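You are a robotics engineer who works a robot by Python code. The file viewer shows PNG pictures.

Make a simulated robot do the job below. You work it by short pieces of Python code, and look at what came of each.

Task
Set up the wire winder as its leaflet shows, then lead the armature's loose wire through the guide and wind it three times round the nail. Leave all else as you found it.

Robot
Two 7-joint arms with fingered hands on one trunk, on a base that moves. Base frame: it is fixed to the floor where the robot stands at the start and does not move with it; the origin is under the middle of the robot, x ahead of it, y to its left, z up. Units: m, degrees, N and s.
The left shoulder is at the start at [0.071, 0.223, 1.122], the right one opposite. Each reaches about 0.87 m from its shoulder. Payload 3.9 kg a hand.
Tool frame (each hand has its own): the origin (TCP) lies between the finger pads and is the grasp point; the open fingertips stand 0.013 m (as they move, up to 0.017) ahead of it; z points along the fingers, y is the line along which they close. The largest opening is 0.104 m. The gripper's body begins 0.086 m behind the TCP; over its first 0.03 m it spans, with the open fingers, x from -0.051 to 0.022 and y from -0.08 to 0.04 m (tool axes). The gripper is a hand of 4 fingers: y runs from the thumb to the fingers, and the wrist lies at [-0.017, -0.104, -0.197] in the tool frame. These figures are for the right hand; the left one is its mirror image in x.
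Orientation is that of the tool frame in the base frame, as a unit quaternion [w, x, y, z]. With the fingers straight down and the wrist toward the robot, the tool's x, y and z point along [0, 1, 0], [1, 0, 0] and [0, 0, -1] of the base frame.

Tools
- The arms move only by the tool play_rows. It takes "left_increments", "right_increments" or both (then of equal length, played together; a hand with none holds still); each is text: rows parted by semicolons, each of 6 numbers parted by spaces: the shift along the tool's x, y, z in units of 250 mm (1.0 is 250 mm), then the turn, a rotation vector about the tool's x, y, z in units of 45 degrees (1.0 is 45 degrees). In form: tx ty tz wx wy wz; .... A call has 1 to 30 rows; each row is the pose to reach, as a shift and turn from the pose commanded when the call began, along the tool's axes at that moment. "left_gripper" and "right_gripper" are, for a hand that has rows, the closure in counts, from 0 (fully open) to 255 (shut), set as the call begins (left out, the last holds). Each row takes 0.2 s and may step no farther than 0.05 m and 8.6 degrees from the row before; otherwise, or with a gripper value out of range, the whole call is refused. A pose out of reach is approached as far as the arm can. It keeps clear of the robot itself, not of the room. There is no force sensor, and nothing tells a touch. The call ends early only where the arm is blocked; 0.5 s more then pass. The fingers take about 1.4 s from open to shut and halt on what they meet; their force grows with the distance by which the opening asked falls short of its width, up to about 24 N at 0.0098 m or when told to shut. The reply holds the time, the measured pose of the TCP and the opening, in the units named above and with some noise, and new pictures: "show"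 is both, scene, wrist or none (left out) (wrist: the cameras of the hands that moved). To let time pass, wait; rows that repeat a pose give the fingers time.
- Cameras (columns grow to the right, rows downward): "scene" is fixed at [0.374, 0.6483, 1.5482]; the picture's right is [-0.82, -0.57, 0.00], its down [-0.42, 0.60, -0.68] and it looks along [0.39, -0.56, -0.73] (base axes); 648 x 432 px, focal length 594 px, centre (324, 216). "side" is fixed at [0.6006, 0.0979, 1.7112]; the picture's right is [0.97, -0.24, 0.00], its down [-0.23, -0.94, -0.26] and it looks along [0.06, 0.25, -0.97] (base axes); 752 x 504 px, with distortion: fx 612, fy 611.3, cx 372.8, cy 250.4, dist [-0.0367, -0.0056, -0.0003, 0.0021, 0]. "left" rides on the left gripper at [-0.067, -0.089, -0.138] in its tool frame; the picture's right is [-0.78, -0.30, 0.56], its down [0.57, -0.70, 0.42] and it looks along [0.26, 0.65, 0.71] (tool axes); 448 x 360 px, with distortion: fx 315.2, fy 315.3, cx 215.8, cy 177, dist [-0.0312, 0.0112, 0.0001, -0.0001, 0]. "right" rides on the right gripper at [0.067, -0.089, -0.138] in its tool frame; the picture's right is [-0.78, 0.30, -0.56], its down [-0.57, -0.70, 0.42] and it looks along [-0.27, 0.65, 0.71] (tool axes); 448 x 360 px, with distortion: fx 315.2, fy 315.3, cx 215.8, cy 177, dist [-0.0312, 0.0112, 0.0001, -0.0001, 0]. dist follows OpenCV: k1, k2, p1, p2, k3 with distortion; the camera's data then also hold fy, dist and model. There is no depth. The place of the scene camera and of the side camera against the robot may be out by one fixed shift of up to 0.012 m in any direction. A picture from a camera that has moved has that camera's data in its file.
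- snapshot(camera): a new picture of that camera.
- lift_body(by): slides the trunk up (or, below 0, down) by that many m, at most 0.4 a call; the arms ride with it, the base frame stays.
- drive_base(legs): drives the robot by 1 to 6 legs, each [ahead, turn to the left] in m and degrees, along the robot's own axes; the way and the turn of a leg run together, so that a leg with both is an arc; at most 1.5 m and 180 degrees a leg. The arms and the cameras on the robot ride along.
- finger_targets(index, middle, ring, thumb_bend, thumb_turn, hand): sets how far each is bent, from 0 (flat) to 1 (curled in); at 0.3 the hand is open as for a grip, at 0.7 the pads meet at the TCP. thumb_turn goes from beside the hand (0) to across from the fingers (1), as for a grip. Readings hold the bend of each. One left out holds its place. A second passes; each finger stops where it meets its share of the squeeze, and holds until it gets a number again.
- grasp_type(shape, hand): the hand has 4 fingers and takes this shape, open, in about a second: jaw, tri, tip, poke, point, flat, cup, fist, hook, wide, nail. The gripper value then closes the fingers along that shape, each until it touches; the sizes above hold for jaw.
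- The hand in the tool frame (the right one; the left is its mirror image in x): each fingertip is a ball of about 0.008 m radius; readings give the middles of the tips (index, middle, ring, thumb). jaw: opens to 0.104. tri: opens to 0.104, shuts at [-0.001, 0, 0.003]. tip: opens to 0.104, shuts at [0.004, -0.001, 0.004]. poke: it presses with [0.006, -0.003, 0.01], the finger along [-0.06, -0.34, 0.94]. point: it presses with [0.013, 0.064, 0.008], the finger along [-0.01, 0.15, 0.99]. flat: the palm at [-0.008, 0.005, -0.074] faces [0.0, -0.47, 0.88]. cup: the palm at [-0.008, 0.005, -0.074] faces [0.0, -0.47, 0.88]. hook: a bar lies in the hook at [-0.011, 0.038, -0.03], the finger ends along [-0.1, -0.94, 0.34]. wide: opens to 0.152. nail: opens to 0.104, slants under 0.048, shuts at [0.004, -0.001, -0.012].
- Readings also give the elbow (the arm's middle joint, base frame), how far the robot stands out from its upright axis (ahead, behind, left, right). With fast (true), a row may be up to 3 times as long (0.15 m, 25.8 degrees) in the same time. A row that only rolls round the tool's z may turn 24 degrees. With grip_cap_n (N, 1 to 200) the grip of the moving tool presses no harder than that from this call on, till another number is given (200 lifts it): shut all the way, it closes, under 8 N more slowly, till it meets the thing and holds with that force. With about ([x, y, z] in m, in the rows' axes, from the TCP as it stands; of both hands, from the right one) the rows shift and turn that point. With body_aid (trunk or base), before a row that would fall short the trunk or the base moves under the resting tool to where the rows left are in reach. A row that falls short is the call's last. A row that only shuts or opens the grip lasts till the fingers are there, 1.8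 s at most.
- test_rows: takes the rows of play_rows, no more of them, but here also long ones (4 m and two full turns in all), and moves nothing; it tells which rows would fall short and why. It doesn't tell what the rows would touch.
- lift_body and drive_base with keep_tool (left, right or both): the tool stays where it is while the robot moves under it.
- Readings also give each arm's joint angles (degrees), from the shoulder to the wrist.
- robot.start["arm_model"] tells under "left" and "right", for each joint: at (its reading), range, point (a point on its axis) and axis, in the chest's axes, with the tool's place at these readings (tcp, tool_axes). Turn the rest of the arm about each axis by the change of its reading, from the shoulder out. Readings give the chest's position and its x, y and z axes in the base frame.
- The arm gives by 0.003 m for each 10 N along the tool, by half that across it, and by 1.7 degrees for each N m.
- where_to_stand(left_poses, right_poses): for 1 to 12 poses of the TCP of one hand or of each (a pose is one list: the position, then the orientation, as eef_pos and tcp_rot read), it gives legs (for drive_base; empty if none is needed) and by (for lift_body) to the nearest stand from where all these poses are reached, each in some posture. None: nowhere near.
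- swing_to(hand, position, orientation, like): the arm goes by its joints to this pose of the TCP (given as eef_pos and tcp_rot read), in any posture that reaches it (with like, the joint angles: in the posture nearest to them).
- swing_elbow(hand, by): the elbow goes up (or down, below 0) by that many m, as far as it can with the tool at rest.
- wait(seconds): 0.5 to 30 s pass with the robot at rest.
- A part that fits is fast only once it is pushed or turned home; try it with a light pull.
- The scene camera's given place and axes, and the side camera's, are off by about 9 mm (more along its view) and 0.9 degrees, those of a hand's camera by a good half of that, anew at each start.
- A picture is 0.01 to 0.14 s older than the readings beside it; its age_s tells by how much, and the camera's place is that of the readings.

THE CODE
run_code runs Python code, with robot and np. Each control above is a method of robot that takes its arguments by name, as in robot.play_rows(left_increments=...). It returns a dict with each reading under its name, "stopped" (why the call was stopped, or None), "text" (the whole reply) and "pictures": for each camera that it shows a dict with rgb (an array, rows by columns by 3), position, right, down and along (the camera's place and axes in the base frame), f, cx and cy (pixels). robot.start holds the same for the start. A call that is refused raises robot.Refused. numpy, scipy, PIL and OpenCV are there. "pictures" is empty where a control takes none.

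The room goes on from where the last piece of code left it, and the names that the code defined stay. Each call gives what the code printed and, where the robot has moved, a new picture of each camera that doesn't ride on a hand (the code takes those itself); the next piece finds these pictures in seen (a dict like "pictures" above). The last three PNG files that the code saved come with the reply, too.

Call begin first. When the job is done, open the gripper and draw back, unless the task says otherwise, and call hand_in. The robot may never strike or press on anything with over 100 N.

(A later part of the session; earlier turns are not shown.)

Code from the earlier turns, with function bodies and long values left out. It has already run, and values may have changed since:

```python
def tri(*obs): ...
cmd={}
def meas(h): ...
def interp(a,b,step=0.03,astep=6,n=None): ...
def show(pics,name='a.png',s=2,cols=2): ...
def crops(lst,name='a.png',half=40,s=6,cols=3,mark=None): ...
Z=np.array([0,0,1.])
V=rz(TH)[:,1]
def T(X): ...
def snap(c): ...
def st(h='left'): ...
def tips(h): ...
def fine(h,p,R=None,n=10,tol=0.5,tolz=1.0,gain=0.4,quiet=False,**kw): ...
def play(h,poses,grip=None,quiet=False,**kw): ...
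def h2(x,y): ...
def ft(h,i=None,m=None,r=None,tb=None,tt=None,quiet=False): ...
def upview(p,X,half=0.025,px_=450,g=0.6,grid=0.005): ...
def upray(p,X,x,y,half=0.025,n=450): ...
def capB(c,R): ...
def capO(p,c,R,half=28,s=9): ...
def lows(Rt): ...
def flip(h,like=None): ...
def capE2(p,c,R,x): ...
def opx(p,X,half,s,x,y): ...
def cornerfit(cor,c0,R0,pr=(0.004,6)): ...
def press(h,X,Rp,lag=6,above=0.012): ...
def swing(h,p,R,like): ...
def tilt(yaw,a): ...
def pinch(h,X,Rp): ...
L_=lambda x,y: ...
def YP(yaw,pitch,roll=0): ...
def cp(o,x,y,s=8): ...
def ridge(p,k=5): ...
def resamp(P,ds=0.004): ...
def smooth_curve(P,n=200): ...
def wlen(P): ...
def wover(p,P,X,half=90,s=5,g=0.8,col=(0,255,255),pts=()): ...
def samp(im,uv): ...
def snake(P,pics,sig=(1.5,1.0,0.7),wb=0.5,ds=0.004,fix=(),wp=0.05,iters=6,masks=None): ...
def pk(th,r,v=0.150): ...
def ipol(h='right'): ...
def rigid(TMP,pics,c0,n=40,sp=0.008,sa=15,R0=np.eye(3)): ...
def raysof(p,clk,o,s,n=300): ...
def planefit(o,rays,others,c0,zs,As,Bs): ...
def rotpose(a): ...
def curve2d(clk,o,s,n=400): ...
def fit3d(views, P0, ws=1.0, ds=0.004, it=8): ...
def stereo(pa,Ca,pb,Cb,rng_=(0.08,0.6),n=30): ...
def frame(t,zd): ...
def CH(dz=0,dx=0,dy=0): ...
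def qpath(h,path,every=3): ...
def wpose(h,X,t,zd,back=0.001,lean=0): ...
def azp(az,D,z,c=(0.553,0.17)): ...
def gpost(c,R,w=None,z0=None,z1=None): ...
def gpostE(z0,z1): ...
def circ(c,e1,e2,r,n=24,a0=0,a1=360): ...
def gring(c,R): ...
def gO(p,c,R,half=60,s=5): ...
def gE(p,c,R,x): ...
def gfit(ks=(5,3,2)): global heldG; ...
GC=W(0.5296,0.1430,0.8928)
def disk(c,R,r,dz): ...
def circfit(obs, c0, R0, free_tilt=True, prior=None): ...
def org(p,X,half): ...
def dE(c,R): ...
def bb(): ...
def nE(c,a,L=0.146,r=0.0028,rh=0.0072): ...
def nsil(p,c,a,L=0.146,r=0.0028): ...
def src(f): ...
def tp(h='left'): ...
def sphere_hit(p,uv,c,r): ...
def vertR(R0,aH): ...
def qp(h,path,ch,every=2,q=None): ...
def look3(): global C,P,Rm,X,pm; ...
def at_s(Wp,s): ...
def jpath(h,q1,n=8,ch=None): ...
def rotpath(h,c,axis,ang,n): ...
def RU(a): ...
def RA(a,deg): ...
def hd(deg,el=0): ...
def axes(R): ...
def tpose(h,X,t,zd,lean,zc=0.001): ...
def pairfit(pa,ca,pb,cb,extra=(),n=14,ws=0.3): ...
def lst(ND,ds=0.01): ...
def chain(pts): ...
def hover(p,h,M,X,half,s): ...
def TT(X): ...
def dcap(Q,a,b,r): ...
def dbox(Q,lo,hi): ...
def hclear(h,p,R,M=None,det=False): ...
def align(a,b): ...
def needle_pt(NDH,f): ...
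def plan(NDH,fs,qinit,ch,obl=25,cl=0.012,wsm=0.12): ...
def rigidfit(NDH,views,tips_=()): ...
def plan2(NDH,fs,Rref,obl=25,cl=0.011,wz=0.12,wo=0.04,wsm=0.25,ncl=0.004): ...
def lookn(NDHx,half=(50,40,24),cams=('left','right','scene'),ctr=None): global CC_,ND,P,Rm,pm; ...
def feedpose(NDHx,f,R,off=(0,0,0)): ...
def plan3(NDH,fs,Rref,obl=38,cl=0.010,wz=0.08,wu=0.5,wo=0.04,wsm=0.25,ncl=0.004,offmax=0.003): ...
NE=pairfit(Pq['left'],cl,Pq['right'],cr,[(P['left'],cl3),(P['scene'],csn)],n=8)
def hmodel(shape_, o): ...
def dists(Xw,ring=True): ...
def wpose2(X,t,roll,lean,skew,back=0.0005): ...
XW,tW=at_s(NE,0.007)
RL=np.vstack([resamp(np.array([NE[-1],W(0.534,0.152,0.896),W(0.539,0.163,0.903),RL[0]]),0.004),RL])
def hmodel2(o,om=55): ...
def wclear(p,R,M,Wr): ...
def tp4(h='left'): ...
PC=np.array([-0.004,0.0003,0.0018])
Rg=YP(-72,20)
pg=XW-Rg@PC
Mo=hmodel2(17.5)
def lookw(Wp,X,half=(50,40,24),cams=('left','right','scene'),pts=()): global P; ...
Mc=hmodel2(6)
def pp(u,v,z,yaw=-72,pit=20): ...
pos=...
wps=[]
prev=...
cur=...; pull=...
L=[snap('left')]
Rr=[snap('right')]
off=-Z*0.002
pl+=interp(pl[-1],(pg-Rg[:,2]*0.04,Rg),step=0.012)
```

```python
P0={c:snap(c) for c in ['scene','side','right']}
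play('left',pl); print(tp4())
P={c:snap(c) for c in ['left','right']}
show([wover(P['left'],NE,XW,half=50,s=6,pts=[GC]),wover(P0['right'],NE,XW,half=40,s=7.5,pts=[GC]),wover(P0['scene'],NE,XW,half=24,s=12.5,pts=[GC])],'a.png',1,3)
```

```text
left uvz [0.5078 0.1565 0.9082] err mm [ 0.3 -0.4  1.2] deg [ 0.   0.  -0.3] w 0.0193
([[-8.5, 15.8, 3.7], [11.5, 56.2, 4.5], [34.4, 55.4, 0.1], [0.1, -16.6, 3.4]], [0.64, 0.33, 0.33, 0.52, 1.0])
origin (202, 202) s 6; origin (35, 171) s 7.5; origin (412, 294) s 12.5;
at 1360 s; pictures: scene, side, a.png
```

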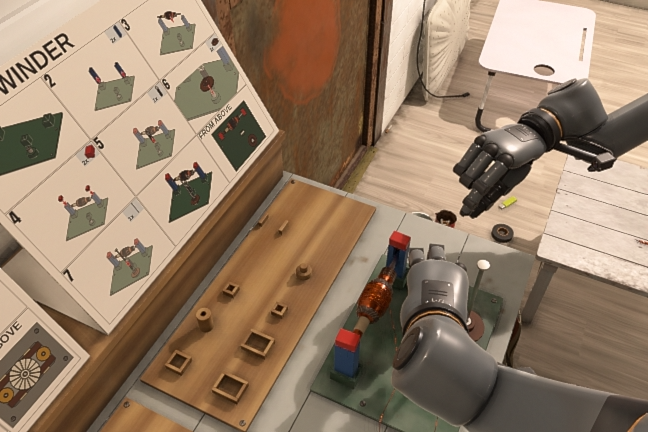

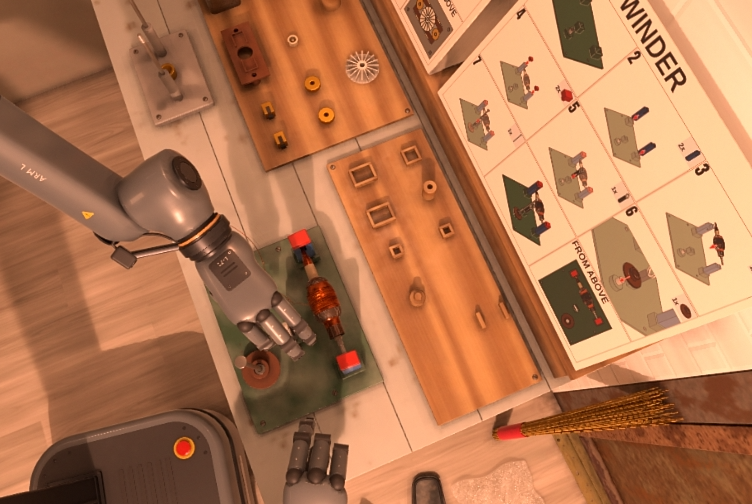

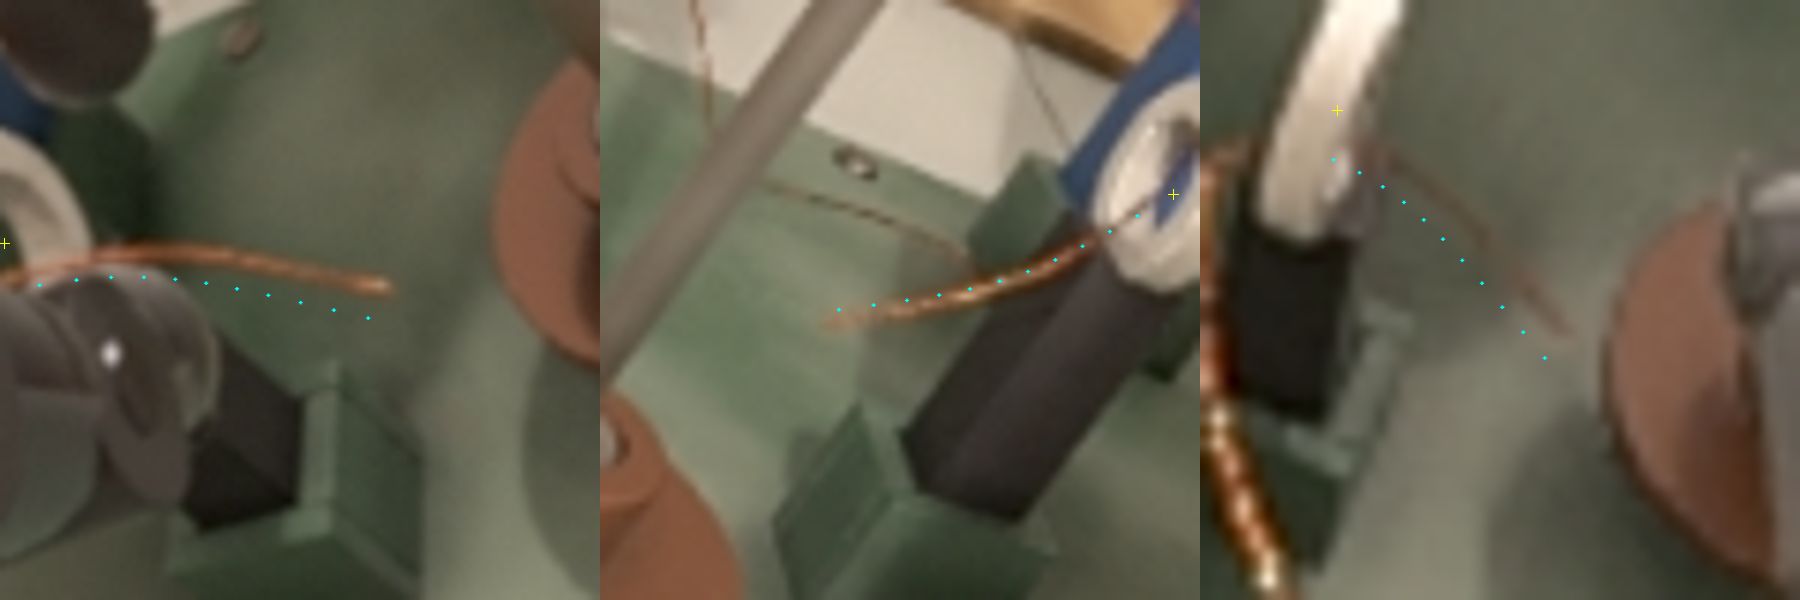

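```python
cl=curve2d([(391,288),(340,280),(280,269),(220,257),(160,252),(100,255),(50,265),(5,280)],(202,202),6)
cr=curve2d([(x-600+11,y+22) for x,y in [(820,324),(880,312),(960,297),(1020,275),(1080,245),(1130,213)]],(35,171),7.5)
csn=curve2d([(x-1200,y) for x,y in [(1570,340),(1528,285),(1485,238),(1440,190),(1385,147)]],(412,294),12.5)
NE=pairfit(P['left'],cl,P0['right'],cr,[(P0['scene'],csn)],n=8); lst(NE,0.005)
X,e=tri((P['left'],cl[0]),(P0['right'],cr[0]),(P0['scene'],csn[0])); print(T(X),e)
XW,tW=at_s(NE,0.012)
for yaw in (-55,-62,-70,-78):
    for pit in (12,20,28):
        for ln in (-5,0,5):
            R=RA(V,-ln)@YP(yaw,pit); p=XW-R@PC; a=hclear('left',p,R,Mo,det=True); b=hclear('left',p,R,Mc,det=True); w=round(wclear(p,R,Mo,RL)*1000); tt=R.T@tW
            m=min(min(a.values()),min(b.values()),w)
            if m>=2: print(yaw,pit,ln,a,min(b.values()),'leg',w,'skew',round(np.degrees(np.arctan2(-tt[1],-tt[0]))),'lean',round(np.degrees(np.arcsin(tt[2]))))
```

```text
rms px 0.3
0.0 [0.5012 0.1382 0.8613] [-0.82  0.15 -0.56] [-11.9  -1.5  49.4] [-0.73 -0.56  0.39]
0.005 [0.5053 0.1374 0.8641] [-0.8   0.13 -0.58] [-8.3  1.3 47.4] [-0.73 -0.54  0.42]
0.01 [0.5092 0.1369 0.8671] [-0.77  0.09 -0.63] [-4.7  3.9 45.1] [-0.71 -0.51  0.48]
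0.015 [0.513  0.1366 0.8704] [-0.74  0.03 -0.68] [-1.2  6.4 42.6] [-0.69 -0.47  0.55]
0.02 [0.5165 0.1366 0.8739] [-0.7  -0.06 -0.71] [ 2.3  8.6 39.7] [-0.69 -0.39  0.61]
0.025 [0.52   0.1372 0.8774] [-0.68 -0.19 -0.71] [ 5.7 10.3 36.5] [-0.7  -0.27  0.66]
0.03 [0.5233 0.1385 0.881 ] [-0.65 -0.33 -0.68] [ 9.2 11.2 33.1] [-0.72 -0.13  0.68]
0.035 [0.5265 0.1405 0.8843] [-0.63 -0.44 -0.64] [12.9 11.6 29.7] [-0.73 -0.01  0.68]
0.04 [0.5295 0.1429 0.8874] [-0.61 -0.5  -0.62] [16.5 11.3 26.3] [-0.73  0.06  0.68]
0.04191389947454094
[0.5017 0.1377 0.8612] [0.2, 0.7, 0.4]
-55 20 5 {'arm': 3, 'post': 24, 'nail': 8, 'plate': 21, 'guide': 9} 3 leg 23 skew 48 lean 21
-55 28 0 {'arm': 3, 'post': 26, 'nail': 13, 'plate': 19, 'guide': 7} 3 leg 21 skew 52 lean 20
-55 28 5 {'arm': 8, 'post': 28, 'nail': 10, 'plate': 19, 'guide': 8} 3 leg 21 skew 50 lean 15
-62 12 -5 {'arm': 3, 'post': 11, 'nail': 19, 'plate': 24, 'guide': 9} 3 leg 21 skew 42 lean 38
-62 12 0 {'arm': 5, 'post': 12, 'nail': 13, 'plate': 24, 'guide': 9} 3 leg 22 skew 40 lean 33
-62 12 5 {'arm': 7, 'post': 13, 'nail': 7, 'plate': 24, 'guide': 8} 3 leg 22 skew 39 lean 28
-62 20 -5 {'arm': 3, 'post': 16, 'nail': 20, 'plate': 22, 'guide': 9} 3 leg 21 skew 46 lean 32
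-62 20 0 {'arm': 6, 'post': 17, 'nail': 13, 'plate': 22, 'guide': 8} 3 leg 22 skew 44 lean 28
-62 20 5 {'arm': 8, 'post': 19, 'nail': 8, 'plate': 22, 'guide': 8} 3 leg 24 skew 42 lean 23
-62 28 -5 {'arm': 4, 'post': 21, 'nail': 19, 'plate': 20, 'guide': 8} 3 leg 13 skew 49 lean 26
-62 28 0 {'arm': 7, 'post': 22, 'nail': 15, 'plate': 21, 'guide': 8} 3 leg 15 skew 47 lean 22
-62 28 5 {'arm': 11, 'post': 23, 'nail': 11, 'plate': 21, 'guide': 7} 2 leg 16 skew 44 lean 18
-70 12 -5 {'arm': 8, 'post': 7, 'nail': 21, 'plate': 23, 'guide': 7} 2 leg 17 skew 35 lean 39
-70 12 0 {'arm': 11, 'post': 8, 'nail': 14, 'plate': 23, 'guide': 7} 2 leg 20 skew 33 lean 34
-70 12 5 {'arm': 14, 'post': 11, 'nail': 8, 'plate': 23, 'guide': 6} 2 leg 20 skew 32 lean 30
-70 20 -5 {'arm': 11, 'post': 11, 'nail': 19, 'plate': 23, 'guide': 7} 2 leg 13 skew 40 lean 34
-70 20 0 {'arm': 13, 'post': 13, 'nail': 13, 'plate': 23, 'guide': 6} 2 leg 14 skew 37 lean 30
-70 20 5 {'arm': 15, 'post': 15, 'nail': 8, 'plate': 24, 'guide': 6} 2 leg 16 skew 35 lean 25
-70 28 -5 {'arm': 11, 'post': 16, 'nail': 21, 'plate': 21, 'guide': 6} 2 leg 4 skew 44 lean 29
-70 28 0 {'arm': 13, 'post': 18, 'nail': 16, 'plate': 22, 'guide': 6} 2 leg 5 skew 41 lean 25
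-70 28 5 {'arm': 17, 'post': 20, 'nail': 11, 'plate': 22, 'guide': 5} 2 leg 6 skew 38 lean 20
-78 20 -5 {'arm': 16, 'post': 10, 'nail': 19, 'plate': 24, 'guide': 5} 2 leg 5 skew 33 lean 36
at 1360 s; pictures: none, as the robot has not moved
```

```python
Rg=YP(-66,24); pg=XW-Rg@PC; print(T(XW),hclear('left',pg,Rg,Mo,det=True),hclear('left',pg,Rg,Mc,det=True))
pos=[(0.504,0.139,0.866),(0.497,0.144,0.866),(0.490,0.151,0.868),(0.482,0.159,0.871),(0.472,0.168,0.875),(0.460,0.178,0.880),(0.445,0.188,0.885),(0.430,0.195,0.888)]
# dynamic programming over (yaw,pitch,dz)
cand=[(y,p_,dz) for y in range(-90,-48,5) for p_ in range(16,46,4) for dz in (0,0.004,0.008)]
cost=[np.array([max(0,0.008-hclear('left',*pp(ps[0],ps[1],ps[2]+c[2],c[0],c[1]),Mc[::2]))**2*1e6+c[2]*300 for c in cand]) for ps in pos]
Cn=np.array(cand)*[1,1,1000]; D=((Cn[:,None]-Cn[None])**2).sum(2)*0.03
J=cost[0]+((Cn-[-66,24,0])**2).sum(1)*0.03; bk=[]
for c in cost[1:]:
    M_=J[:,None]+D; bk.append(M_.argmin(0)); J=M_.min(0)+c
i=J.argmin(); seq=[i]
for b in bk[::-1]: i=b[i]; seq.append(i)
seq=seq[::-1]; wps=[]
for ps,i in zip(pos,seq):
    c=cand[i]; wps.append(pp(ps[0],ps[1],ps[2]+c[2],c[0],c[1])); print(ps,c,hclear('left',*wps[-1],Mc,det=True),round(wclear(*wps[-1],Mc,RL)*1000))
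pull=[]; cur=(pg,Rg)
for w in wps: pull+=interp(cur,w,step=0.008,astep=3.5); cur=w
print(len(pull),[round(hclear('left',p,R,Mc)*1000) for p,R in pull]); qpath('left',pull,4)
```

```text
[0.5107 0.1367 0.8684] {'arm': 9, 'post': 17, 'nail': 14, 'plate': 22, 'guide': 7} {'arm': 9, 'post': 17, 'nail': 14, 'plate': 22, 'guide': 2}
(0.504, 0.139, 0.866) (-70, 28, 0) {'arm': 18, 'post': 24, 'nail': 12, 'plate': 18, 'guide': 9} 7
(0.497, 0.144, 0.866) (-75, 32, 0) {'arm': 28, 'post': 34, 'nail': 8, 'plate': 16, 'guide': 15} -1
(0.49, 0.151, 0.868) (-80, 32, 0) {'arm': 37, 'post': 44, 'nail': 7, 'plate': 18, 'guide': 11} -2
(0.482, 0.159, 0.871) (-85, 32, 0) {'arm': 48, 'post': 56, 'nail': 13, 'plate': 24, 'guide': 7} -2
(0.472, 0.168, 0.875) (-85, 36, 0) {'arm': 55, 'post': 66, 'nail': 7, 'plate': 32, 'guide': 8} 3
(0.46, 0.178, 0.88) (-85, 36, 0) {'arm': 65, 'post': 79, 'nail': 6, 'plate': 42, 'guide': 18} 14
(0.445, 0.188, 0.885) (-85, 36, 0) {'arm': 81, 'post': 95, 'nail': 17, 'plate': 47, 'guide': 34} 28
(0.43, 0.195, 0.888) (-85, 36, 0) {'arm': 96, 'post': 110, 'nail': 27, 'plate': 50, 'guide': 50} 42
19 [6, 9, 10, 8, 7, 7, 9, 7, 6, 7, 5, 5, 6, 9, 12, 17, 21, 25, 27]
0 [ 33.  64. -91.  84.  33.  31.  19.] 0.0 0.072
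4 [ 36.  61. -98.  73.  26.  49.  23.] 0.0 0.065
8 [  38.   60. -102.   68.   22.   59.   25.] 0.0 0.071
12 [  36.   63. -102.   70.   22.   62.   23.] 0.0 0.09
16 [  35.   67. -101.   75.   21.   61.   21.] 0.0 0.082
18 [  34.   68. -101.   77.   21.   61.   20.] 0.0 0.078
at 1360 s; pictures: none, as the robot has not moved
```

```python
ft('left',0.63,None,None,0.63,None,quiet=True)
play('left',interp(cmd['left'],(pg-Rg[:,2]*0.025,Rg),step=0.008,astep=3))
play('left',interp(cmd['left'],(pg-Rg[:,2]*0.006-Z*0.0015,Rg),step=0.006))
fine('left',pg+Z*0.0004,Rg,n=5,step=0.004,grip_cap_n=20)
pm,Rm=meas('left'); print(((NE-pm)@Rm*1000).round(1)[:6]); print(tp4())
lookw(NE,XW,half=(50,40,30),cams=('left','right','side'),pts=[GC]+tips('left'))
```

```text
left uvz [0.5097 0.1489 0.895 ] err mm [-0.1  0.3  2.3] deg [ 0.  -0.4 -0.1] w 0.0193
left uvz [0.5117 0.1423 0.8748] err mm [-1.3  0.8  0.9] deg [ 0.  -0.3 -0.1] w 0.0193
left uvz [0.5142 0.1397 0.8704] off [0.2 0.5 0.1] [ 0.02 -0.29 -0.19] w 0.0201 it 1
[[-12.6  -7.2   6.7]
 [ -9.4  -4.2   5.3]
 [ -6.5  -1.5   3.7]
 [ -3.6   1.1   1.9]
 [ -1.    3.4  -0.1]
 [  1.7   5.5  -2.2]]
([[-8.5, 15.8, 3.7], [11.5, 56.2, 4.5], [34.4, 55.4, 0.1], [0.3, -18.6, 3.8]], [0.64, 0.33, 0.33, 0.52, 1.0])
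origin (166, 182) s 6.0; origin (39, 174) s 7.5; origin (248, 313) s 10.0;
at 1364 s; pictures: scene, side, a.png
```

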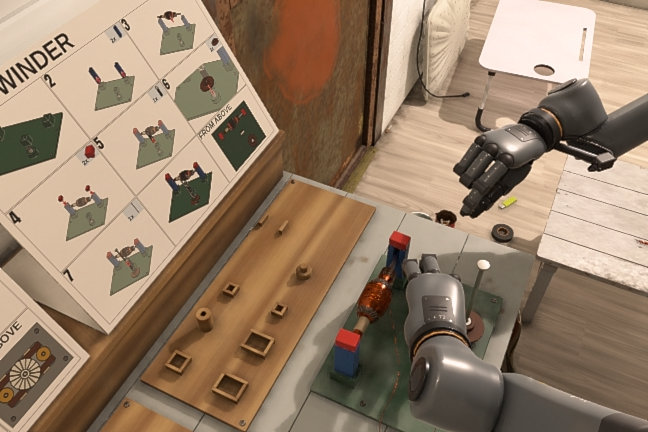

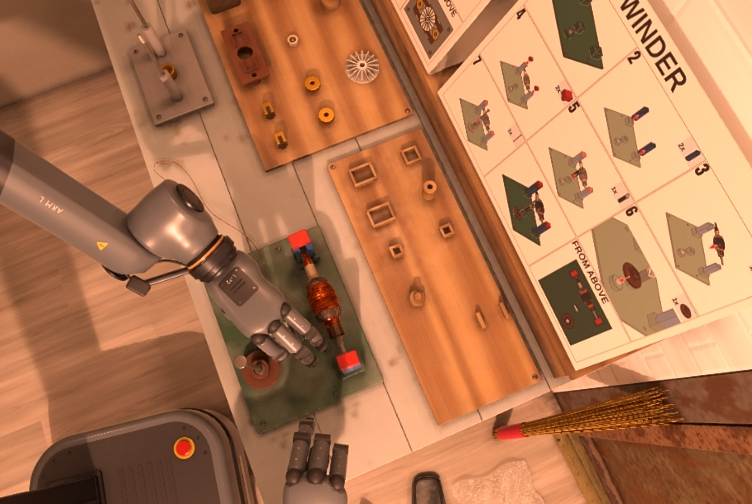

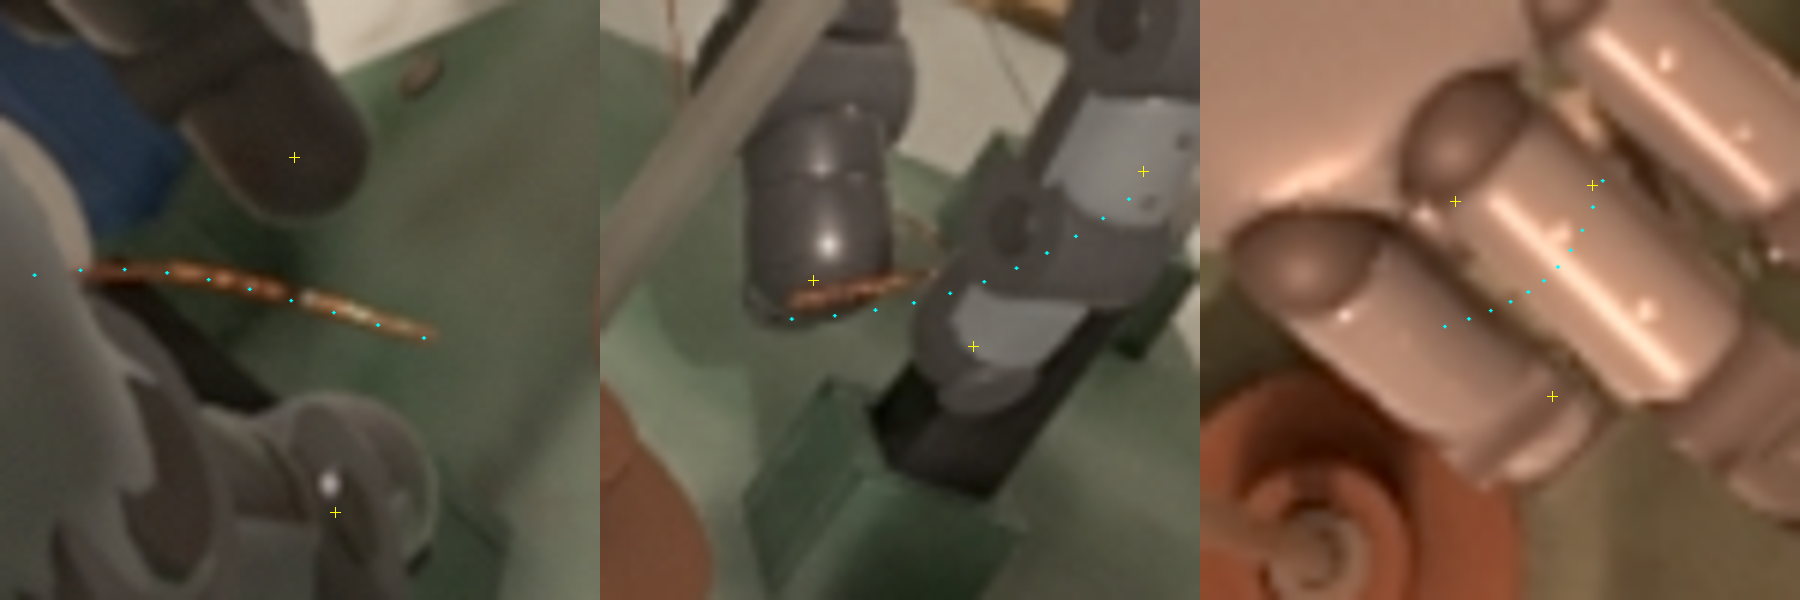

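```python
ft('left',0.70,None,None,0.70,None,quiet=True); print(tp4()); L=[snap('left')]
ft('left',0.80,None,None,0.80,None,quiet=True); print(tp4()); L.append(snap('left')); Rr=[snap('right')]
off=-Z*0.0015
play('left',[(p+off,R) for p,R in pull[:5]]); L.append(snap('left')); Rr.append(snap('right')); print(tp4())
play('left',[(p+off,R) for p,R in pull[5:11]]); L.append(snap('left')); Rr.append(snap('right')); print(tp4())
crops([(p,(215,232)) for p in L],'a.png',half=50,s=4,cols=4)
crops([(p,(70,165)) for p in Rr],'b.png',half=70,s=4,cols=3)
```

```text
([[-6.7, 8.1, 3.6], [11.5, 56.2, 4.5], [34.4, 55.4, 0.1], [0.3, -6.3, 2.3]], [0.7, 0.33, 0.33, 0.72, 1.0])
([[-7.3, 8.5, 3.0], [11.5, 56.2, 4.5], [34.4, 55.4, 0.1], [-2.2, 0.2, -0.4]], [0.71, 0.33, 0.33, 0.75, 1.0])
left uvz [0.4967 0.1494 0.8687] err mm [-0.5 -0.2  1.8] deg [-0.1 -0.1 -0.3] w 0.0
([[-6.6, 6.3, 2.1], [11.5, 56.2, 4.5], [34.4, 55.4, 0.1], [-0.9, 0.6, -1.0]], [0.71, 0.33, 0.33, 0.75, 1.0])
left uvz [0.4722 0.1721 0.8772] err mm [ 0.3 -0.8  0.8] deg [-0.1 -0.1  0. ] w 0.0
([[-6.6, 6.3, 2.1], [11.5, 56.2, 4.5], [34.4, 55.4, 0.1], [-0.9, 0.6, -1.0]], [0.71, 0.33, 0.33, 0.75, 1.0])
crop origin 165 182; crop origin 165 182; crop origin 165 182; crop origin 165 182; 
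crop origin 0 95; crop origin 0 95; crop origin 0 95;
at 1369 s; pictures: scene, side, a.png, b.png
```

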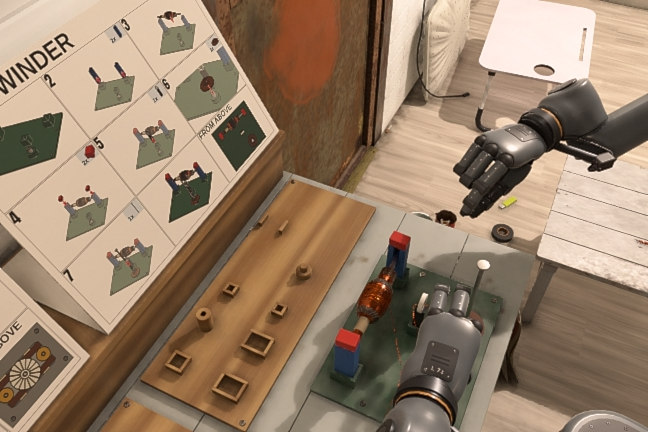

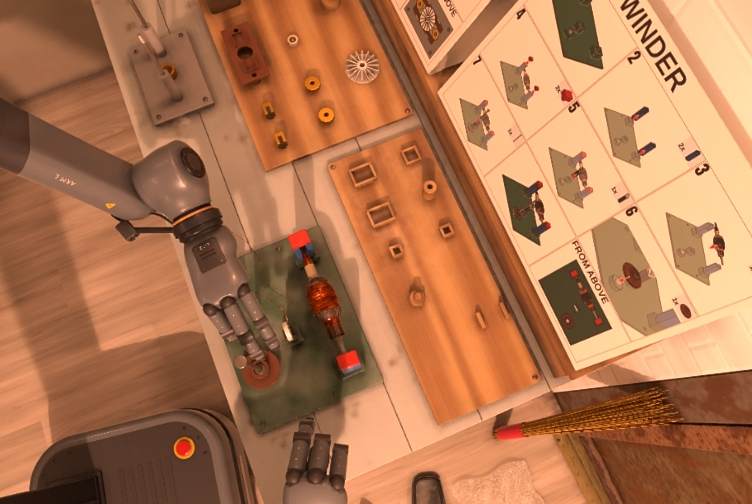

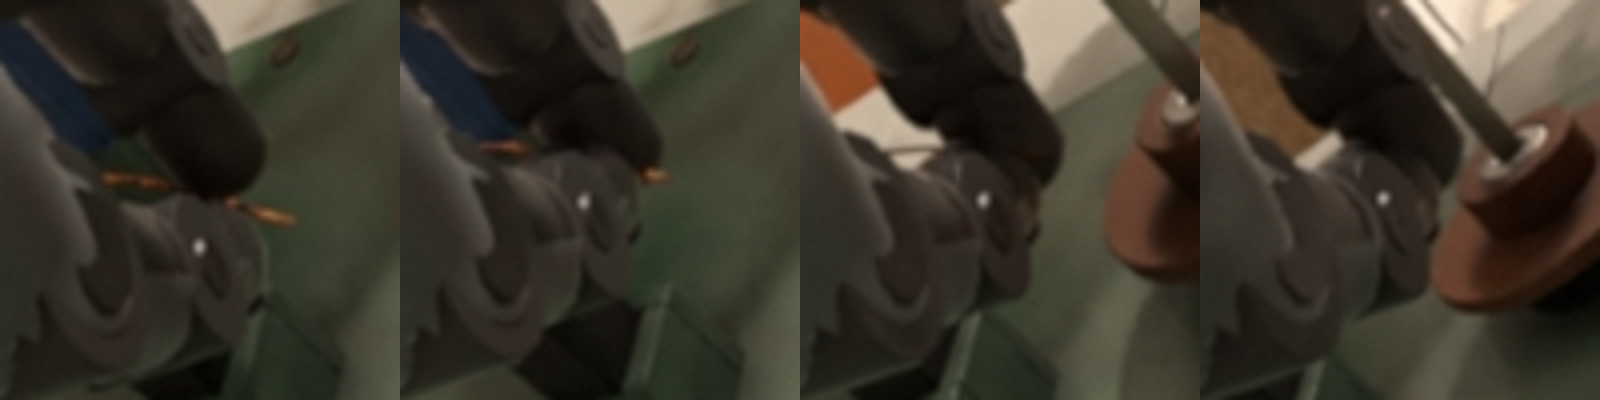

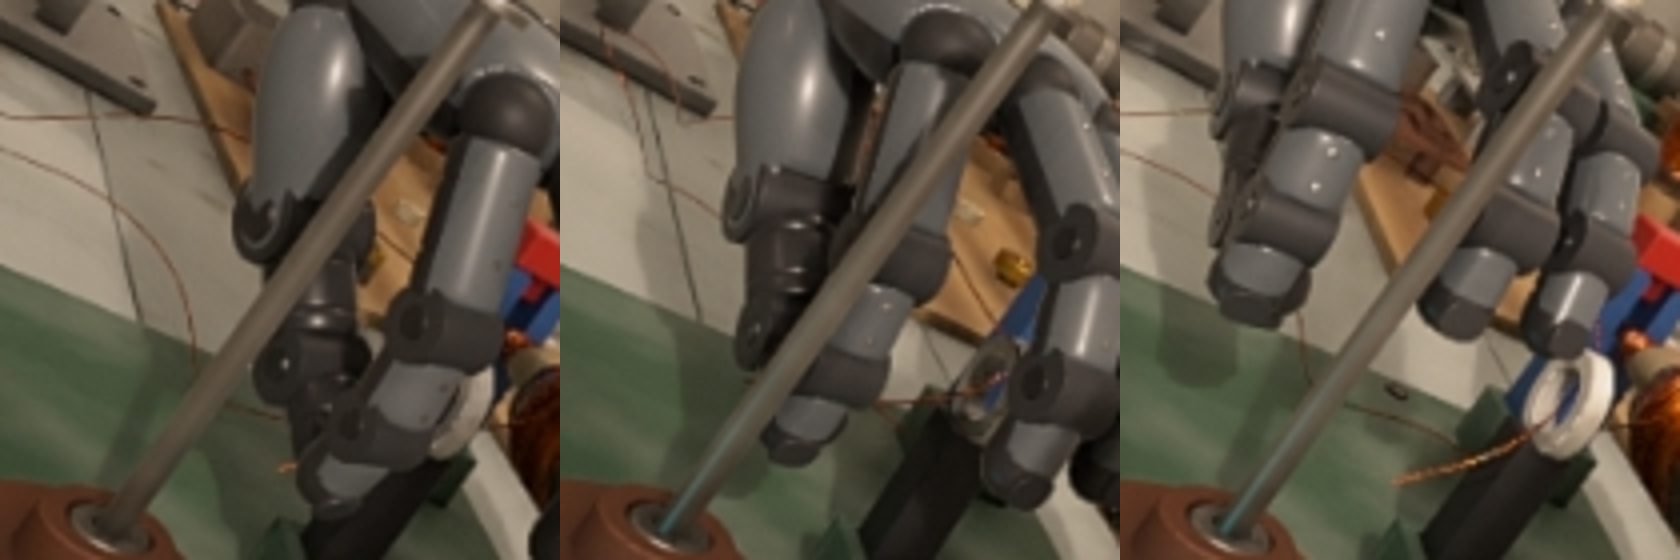

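```python
pl=interp(cmd['left'],(cmd['left'][0]+Z*0.035+V*0.012,YP(-78,32)),step=0.012); n1=len(pl)
pl+=interp(pl[-1],(pg-Rg[:,2]*0.06,Rg),step=0.012,astep=4); pl+=interp(pl[-1],(pg-Rg[:,2]*0.04,Rg),step=0.012)
print([round(hclear('left',p,R,Mo)*1000) for p,R in pl]); print([round(wclear(p,R,Mo,RL)*1000) for p,R in pl])
play('left',pl[:n1]); ft('left',0.63,0.57,None,0.63,None,quiet=True)
P0={c:snap(c) for c in ['scene','side','right']}
play('left',pl[n1:]); ft('left',0.63,0.57,None,0.63,None,quiet=True); print(tp4())
P={c:snap(c) for c in ['left','right']}
show([wover(P['left'],NE,XW,half=50,s=6,pts=[GC]),wover(P0['right'],NE,XW,half=40,s=7.5,pts=[GC]),wover(P['right'],NE,XW,half=40,s=7.5,pts=[GC])],'a.png',1,3)
```

```text
[8, 12, 15, 16, 18, 12, 10, 13, 13, 12]
[11, 16, 22, 28, 29, 32, 34, 32, 31, 25]
left uvz [0.4721 0.1837 0.9131] err mm [ 0.2 -1.3  1.7] deg [-0.1 -0.1 -0.2] w 0.0
left uvz [0.5077 0.1525 0.9091] err mm [ 0.4 -1.6  2.6] deg [-0.1 -0.2 -0.2] w 0.0205
([[-8.3, 17.2, 4.0], [10.8, 26.2, 4.2], [34.4, 55.4, 0.1], [0.1, -17.2, 3.1]], [0.63, 0.56, 0.33, 0.62, 1.0])
origin (200, 203) s 6; origin (39, 174) s 7.5; origin (39, 174) s 7.5;
at 1374 s; pictures: scene, side, a.png
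```

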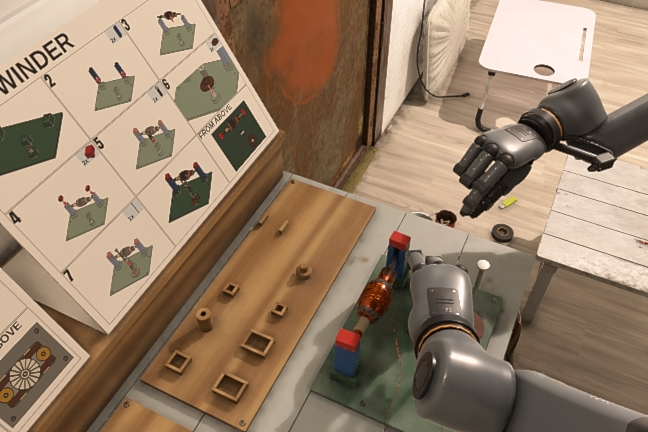

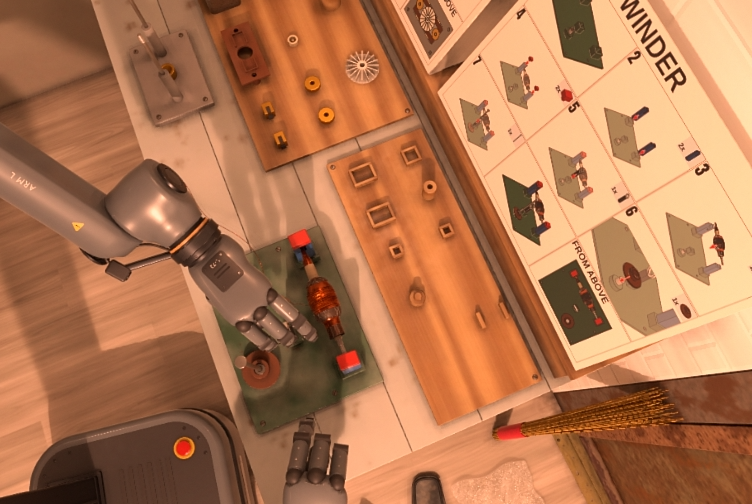

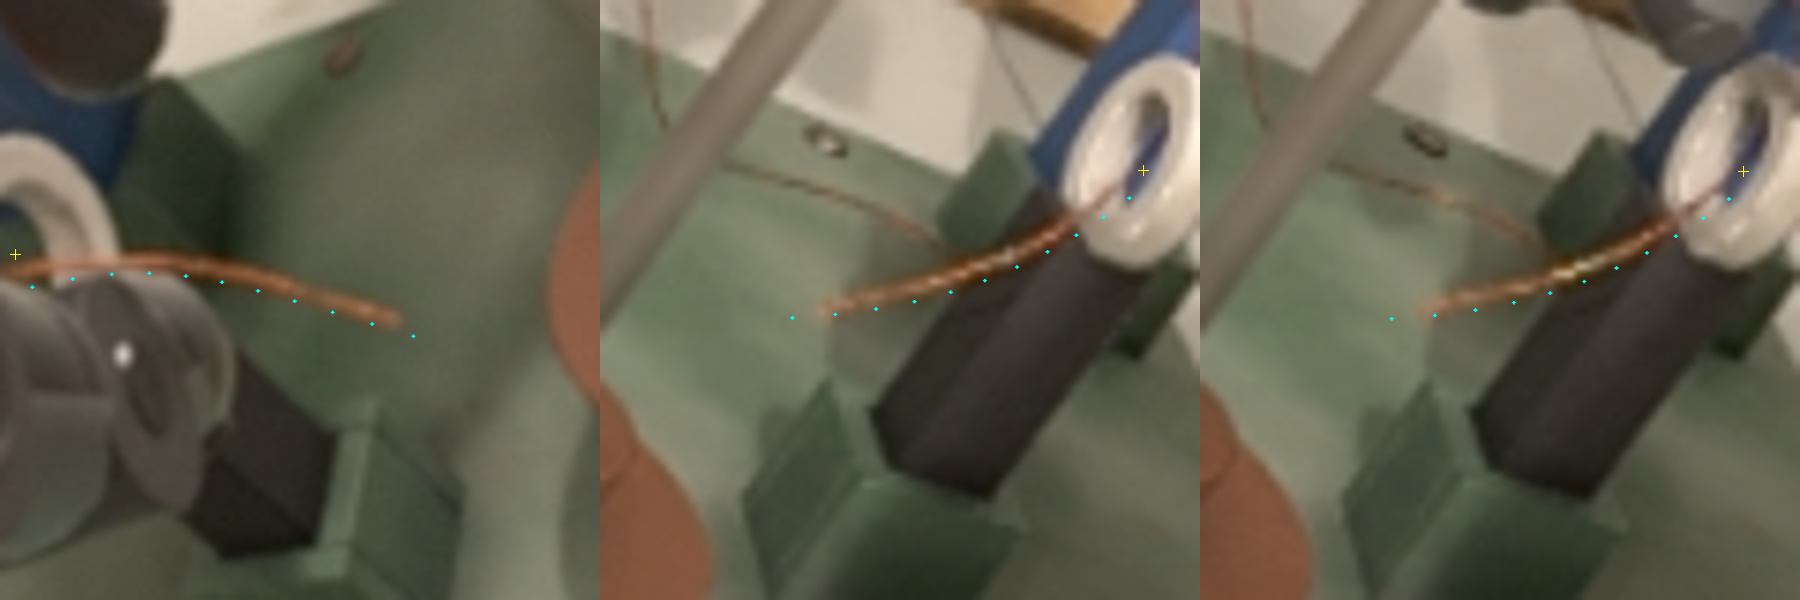

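```python
import inspect
P={c:snap(c) for c in ['left','right','scene','side']}
show([P['left'],P['right'],P['scene'],P['side']],'a.png',s=1.4,cols=2)
st('left'); st('right')
print(T(meas('left')[0]) if isinstance(meas('left'),tuple) else meas('left'))
```

```text
left uvz [0.5074 0.1527 0.9096] err [-0.   -1.48  3.15] [-0.22 -0.24 -0.33] w 0.0205 tips [[-8.3, 17.2, 4.0], [10.8, 26.2, 4.2], [0.1, -17.2, 3.1]]
right uvz [ 0.5197 -0.0013  0.9422] err [0.29 2.19 0.59] [-0.21  0.16 -0.08] w 0.0287 tips [[9.1, 21.5, 3.9], [-11.3, -3.8, -45.7], [0.3, -23.0, 3.1]]
[0.5074 0.1527 0.9096]
at 1374 s; pictures: none, as the robot has not moved
```

View /tmp/a.png

```text
The path /tmp/a.png does not exist. Please provide a valid path.
```

```python
import os
show([P['left'],P['right'],P['scene'],P['side']],'a.png',s=1.1,cols=2); print(os.path.getsize('a.png'))
```

```text
1704777
at 1374 s; pictures: a.png
```

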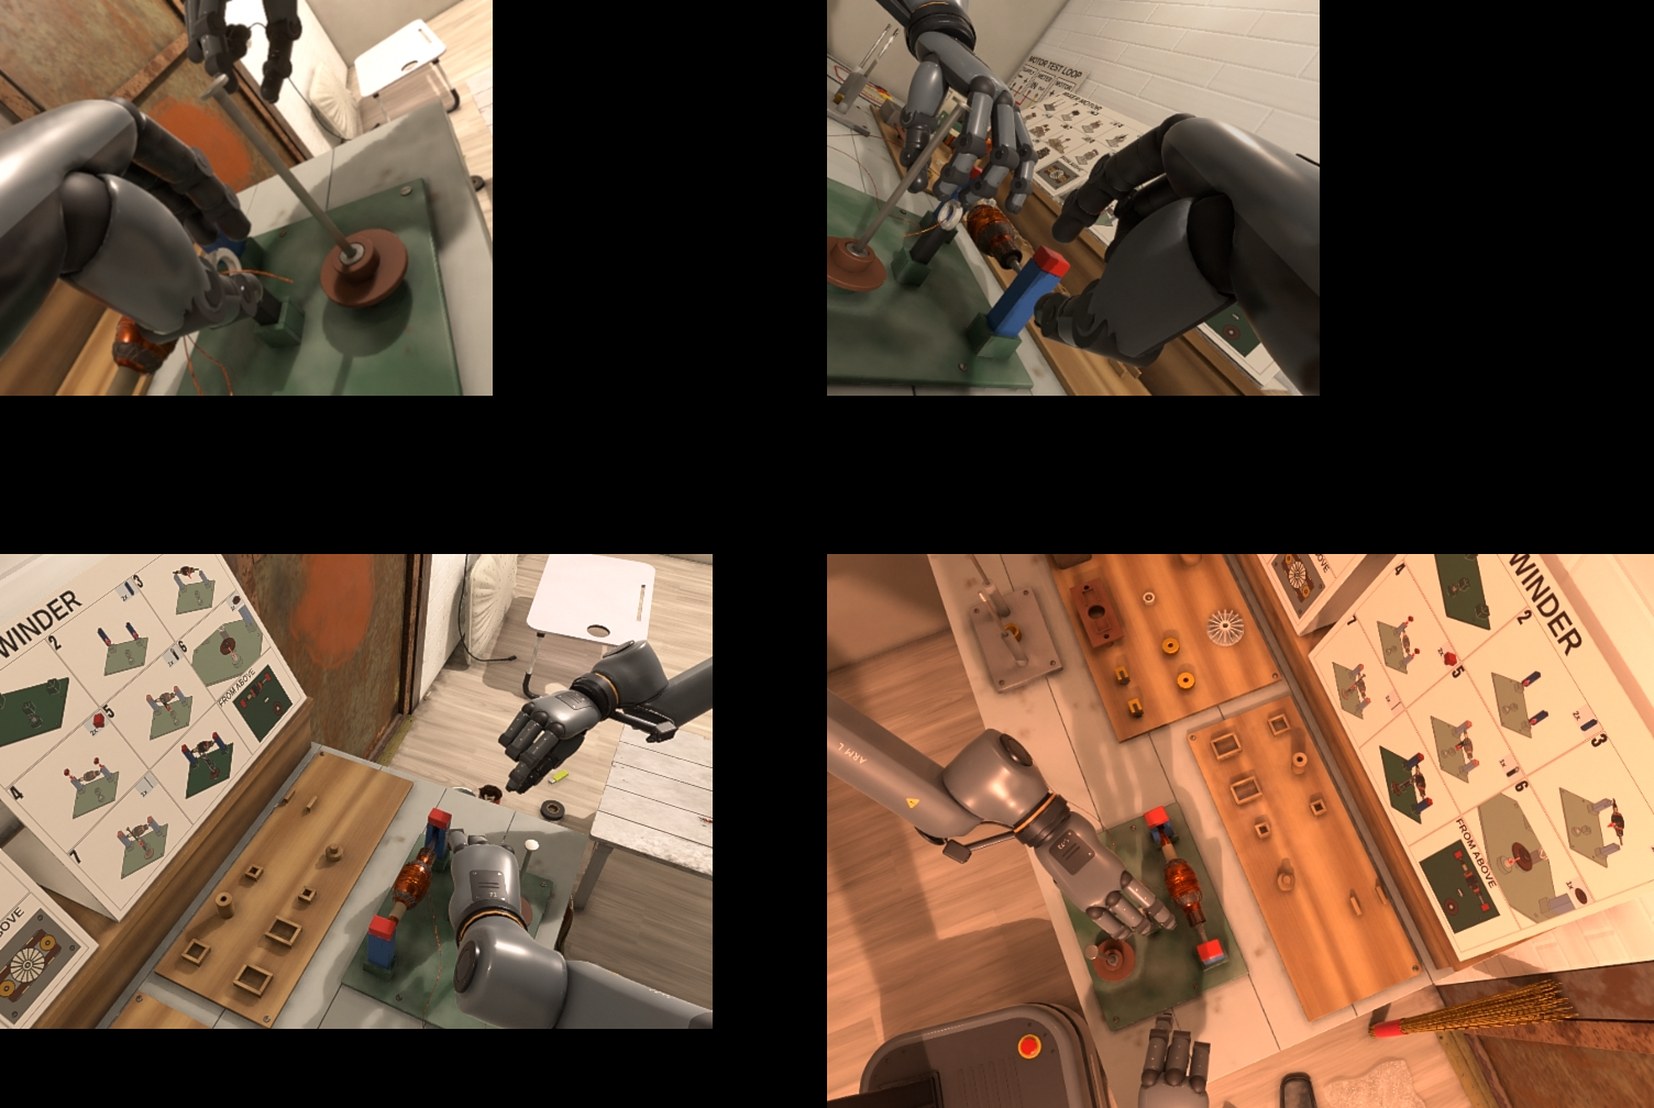

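```python
print(T(XW)); lst(NE,0.006)
show([wover(P['left'],NE,XW,half=50,s=7),wover(P['right'],NE,XW,half=40,s=8.75)],'a.png',1,2)
print(T(pg),Rg.round(3), PC)
```

```text
[0.5107 0.1367 0.8684]
0.0 [0.5012 0.1382 0.8613] [-0.82  0.15 -0.56] [-11.6 -10.   48.4] [-0.69 -0.65  0.32]
0.006 [0.506  0.1373 0.8647] [-0.8   0.12 -0.59] [-7.5 -6.2 46.5] [-0.68 -0.64  0.36]
0.012 [0.5107 0.1367 0.8684] [-0.76  0.07 -0.65] [-3.4 -2.4 44.1] [-0.67 -0.6   0.44]
0.018 [0.5151 0.1365 0.8724] [-0.71 -0.03 -0.7 ] [ 0.6  1.  41.2] [-0.67 -0.52  0.53]
0.024 [0.5193 0.1371 0.8767] [-0.68 -0.16 -0.71] [ 4.6  3.9 37.8] [-0.69 -0.41  0.6 ]
0.03 [0.5233 0.1385 0.881 ] [-0.65 -0.33 -0.68] [ 8.8  5.8 34.1] [-0.73 -0.25  0.64]
0.036 [0.5271 0.1409 0.8849] [-0.62 -0.45 -0.64] [13.3  6.9 30.2] [-0.75 -0.11  0.65]
0.042 [0.5307 0.1439 0.8885] [-0.6  -0.52 -0.61] [17.8  7.2 26.4] [-0.76 -0.04  0.65]
0.04191389947454094
origin (200, 203) s 7; origin (39, 174) s 8.75; [0.514  0.1393 0.8699] [[ 0.845  0.488  0.217]
 [ 0.534 -0.772 -0.344]
 [ 0.     0.407 -0.914]] [-0.004   0.0003  0.0018]
at 1374 s; pictures: a.png
```

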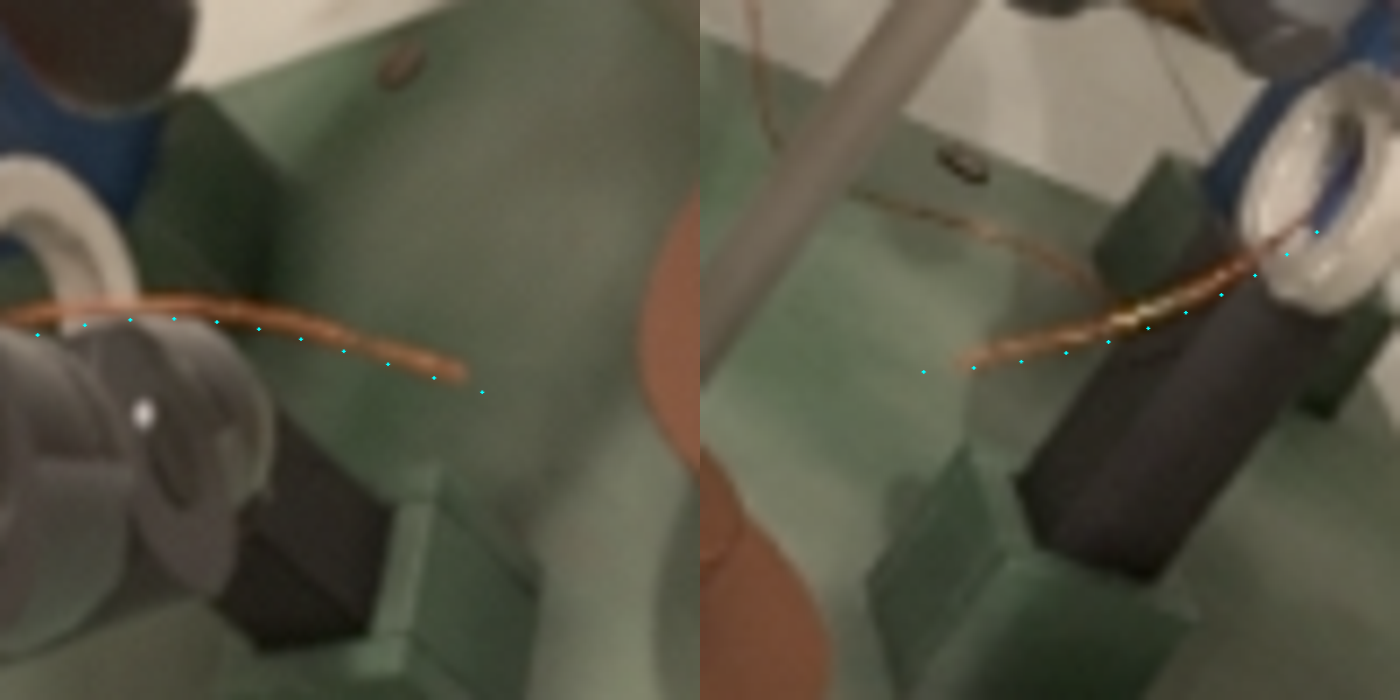

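```python
ca=np.array([cp((200,203),x,y,7) for x,y in [(465,375),(395,353),(325,330),(255,312),(185,302),(105,302),(10,318)]])
cb=np.array([cp((39,174),x,y,8.75)+[1.5,3] for x,y in [(257,361),(350,342),(440,315),(525,278),(570,250),(610,218)]])
print(tri((P['left'],ca[0]),(P['right'],cb[0])), T(tri((P['left'],ca[0]),(P['right'],cb[0]))[0]))
```

```text
(array([0.4793, 0.2071, 0.8619]), [1.6, 1.2]) [0.5042 0.1358 0.8619]
at 1374 s; pictures: none, as the robot has not moved
```

```python
Ca=smooth_curve(list(ca),300); Cb=smooth_curve(list(cb),300)
tipX=tri((P['left'],ca[0]),(P['right'],cb[0]))[0]
P0_=np.vstack([tipX,NE[2:]])
NE2=fit3d([(P['left'],Ca),(P['right'],Cb)],P0_,ws=0.5,it=14)
lst(NE2,0.005)
show([wover(P['left'],NE2,XW,half=50,s=7),wover(P['right'],NE2,XW,half=40,s=8.75)],'a.png',1,2)
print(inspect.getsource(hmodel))
print(tp4())
```

```text
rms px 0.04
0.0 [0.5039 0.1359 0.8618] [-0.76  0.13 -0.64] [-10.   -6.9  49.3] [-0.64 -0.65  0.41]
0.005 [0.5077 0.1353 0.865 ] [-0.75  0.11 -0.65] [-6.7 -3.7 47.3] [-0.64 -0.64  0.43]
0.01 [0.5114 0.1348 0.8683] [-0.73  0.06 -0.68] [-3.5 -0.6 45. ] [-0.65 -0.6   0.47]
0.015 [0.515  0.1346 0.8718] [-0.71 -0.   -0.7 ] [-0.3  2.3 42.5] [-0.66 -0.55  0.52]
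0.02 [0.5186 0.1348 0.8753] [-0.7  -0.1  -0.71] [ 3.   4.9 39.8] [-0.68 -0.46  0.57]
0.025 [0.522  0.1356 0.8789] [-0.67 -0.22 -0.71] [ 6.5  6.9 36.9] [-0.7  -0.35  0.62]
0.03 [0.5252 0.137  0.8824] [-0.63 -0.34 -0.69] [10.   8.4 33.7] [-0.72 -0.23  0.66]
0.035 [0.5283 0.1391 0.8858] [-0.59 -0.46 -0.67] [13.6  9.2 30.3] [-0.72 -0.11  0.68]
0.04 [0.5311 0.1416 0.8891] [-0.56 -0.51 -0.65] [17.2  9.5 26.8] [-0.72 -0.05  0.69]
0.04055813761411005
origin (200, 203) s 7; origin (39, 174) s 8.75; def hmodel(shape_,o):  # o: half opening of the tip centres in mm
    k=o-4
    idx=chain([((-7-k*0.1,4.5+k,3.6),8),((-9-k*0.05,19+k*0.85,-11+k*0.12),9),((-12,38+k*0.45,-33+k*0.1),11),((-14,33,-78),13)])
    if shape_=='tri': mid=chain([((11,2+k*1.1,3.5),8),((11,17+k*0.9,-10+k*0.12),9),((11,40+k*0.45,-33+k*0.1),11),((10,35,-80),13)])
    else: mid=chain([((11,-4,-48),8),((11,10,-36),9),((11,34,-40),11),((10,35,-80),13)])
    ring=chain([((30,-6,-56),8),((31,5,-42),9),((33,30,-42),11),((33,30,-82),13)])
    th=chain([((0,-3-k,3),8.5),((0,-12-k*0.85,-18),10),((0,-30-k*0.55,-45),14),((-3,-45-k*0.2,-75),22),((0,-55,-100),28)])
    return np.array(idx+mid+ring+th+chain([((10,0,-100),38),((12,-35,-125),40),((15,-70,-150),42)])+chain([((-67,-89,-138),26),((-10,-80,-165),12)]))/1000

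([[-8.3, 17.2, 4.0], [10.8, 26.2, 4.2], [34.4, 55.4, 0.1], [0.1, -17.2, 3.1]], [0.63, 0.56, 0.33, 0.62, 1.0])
at 1374 s; pictures: a.png
```

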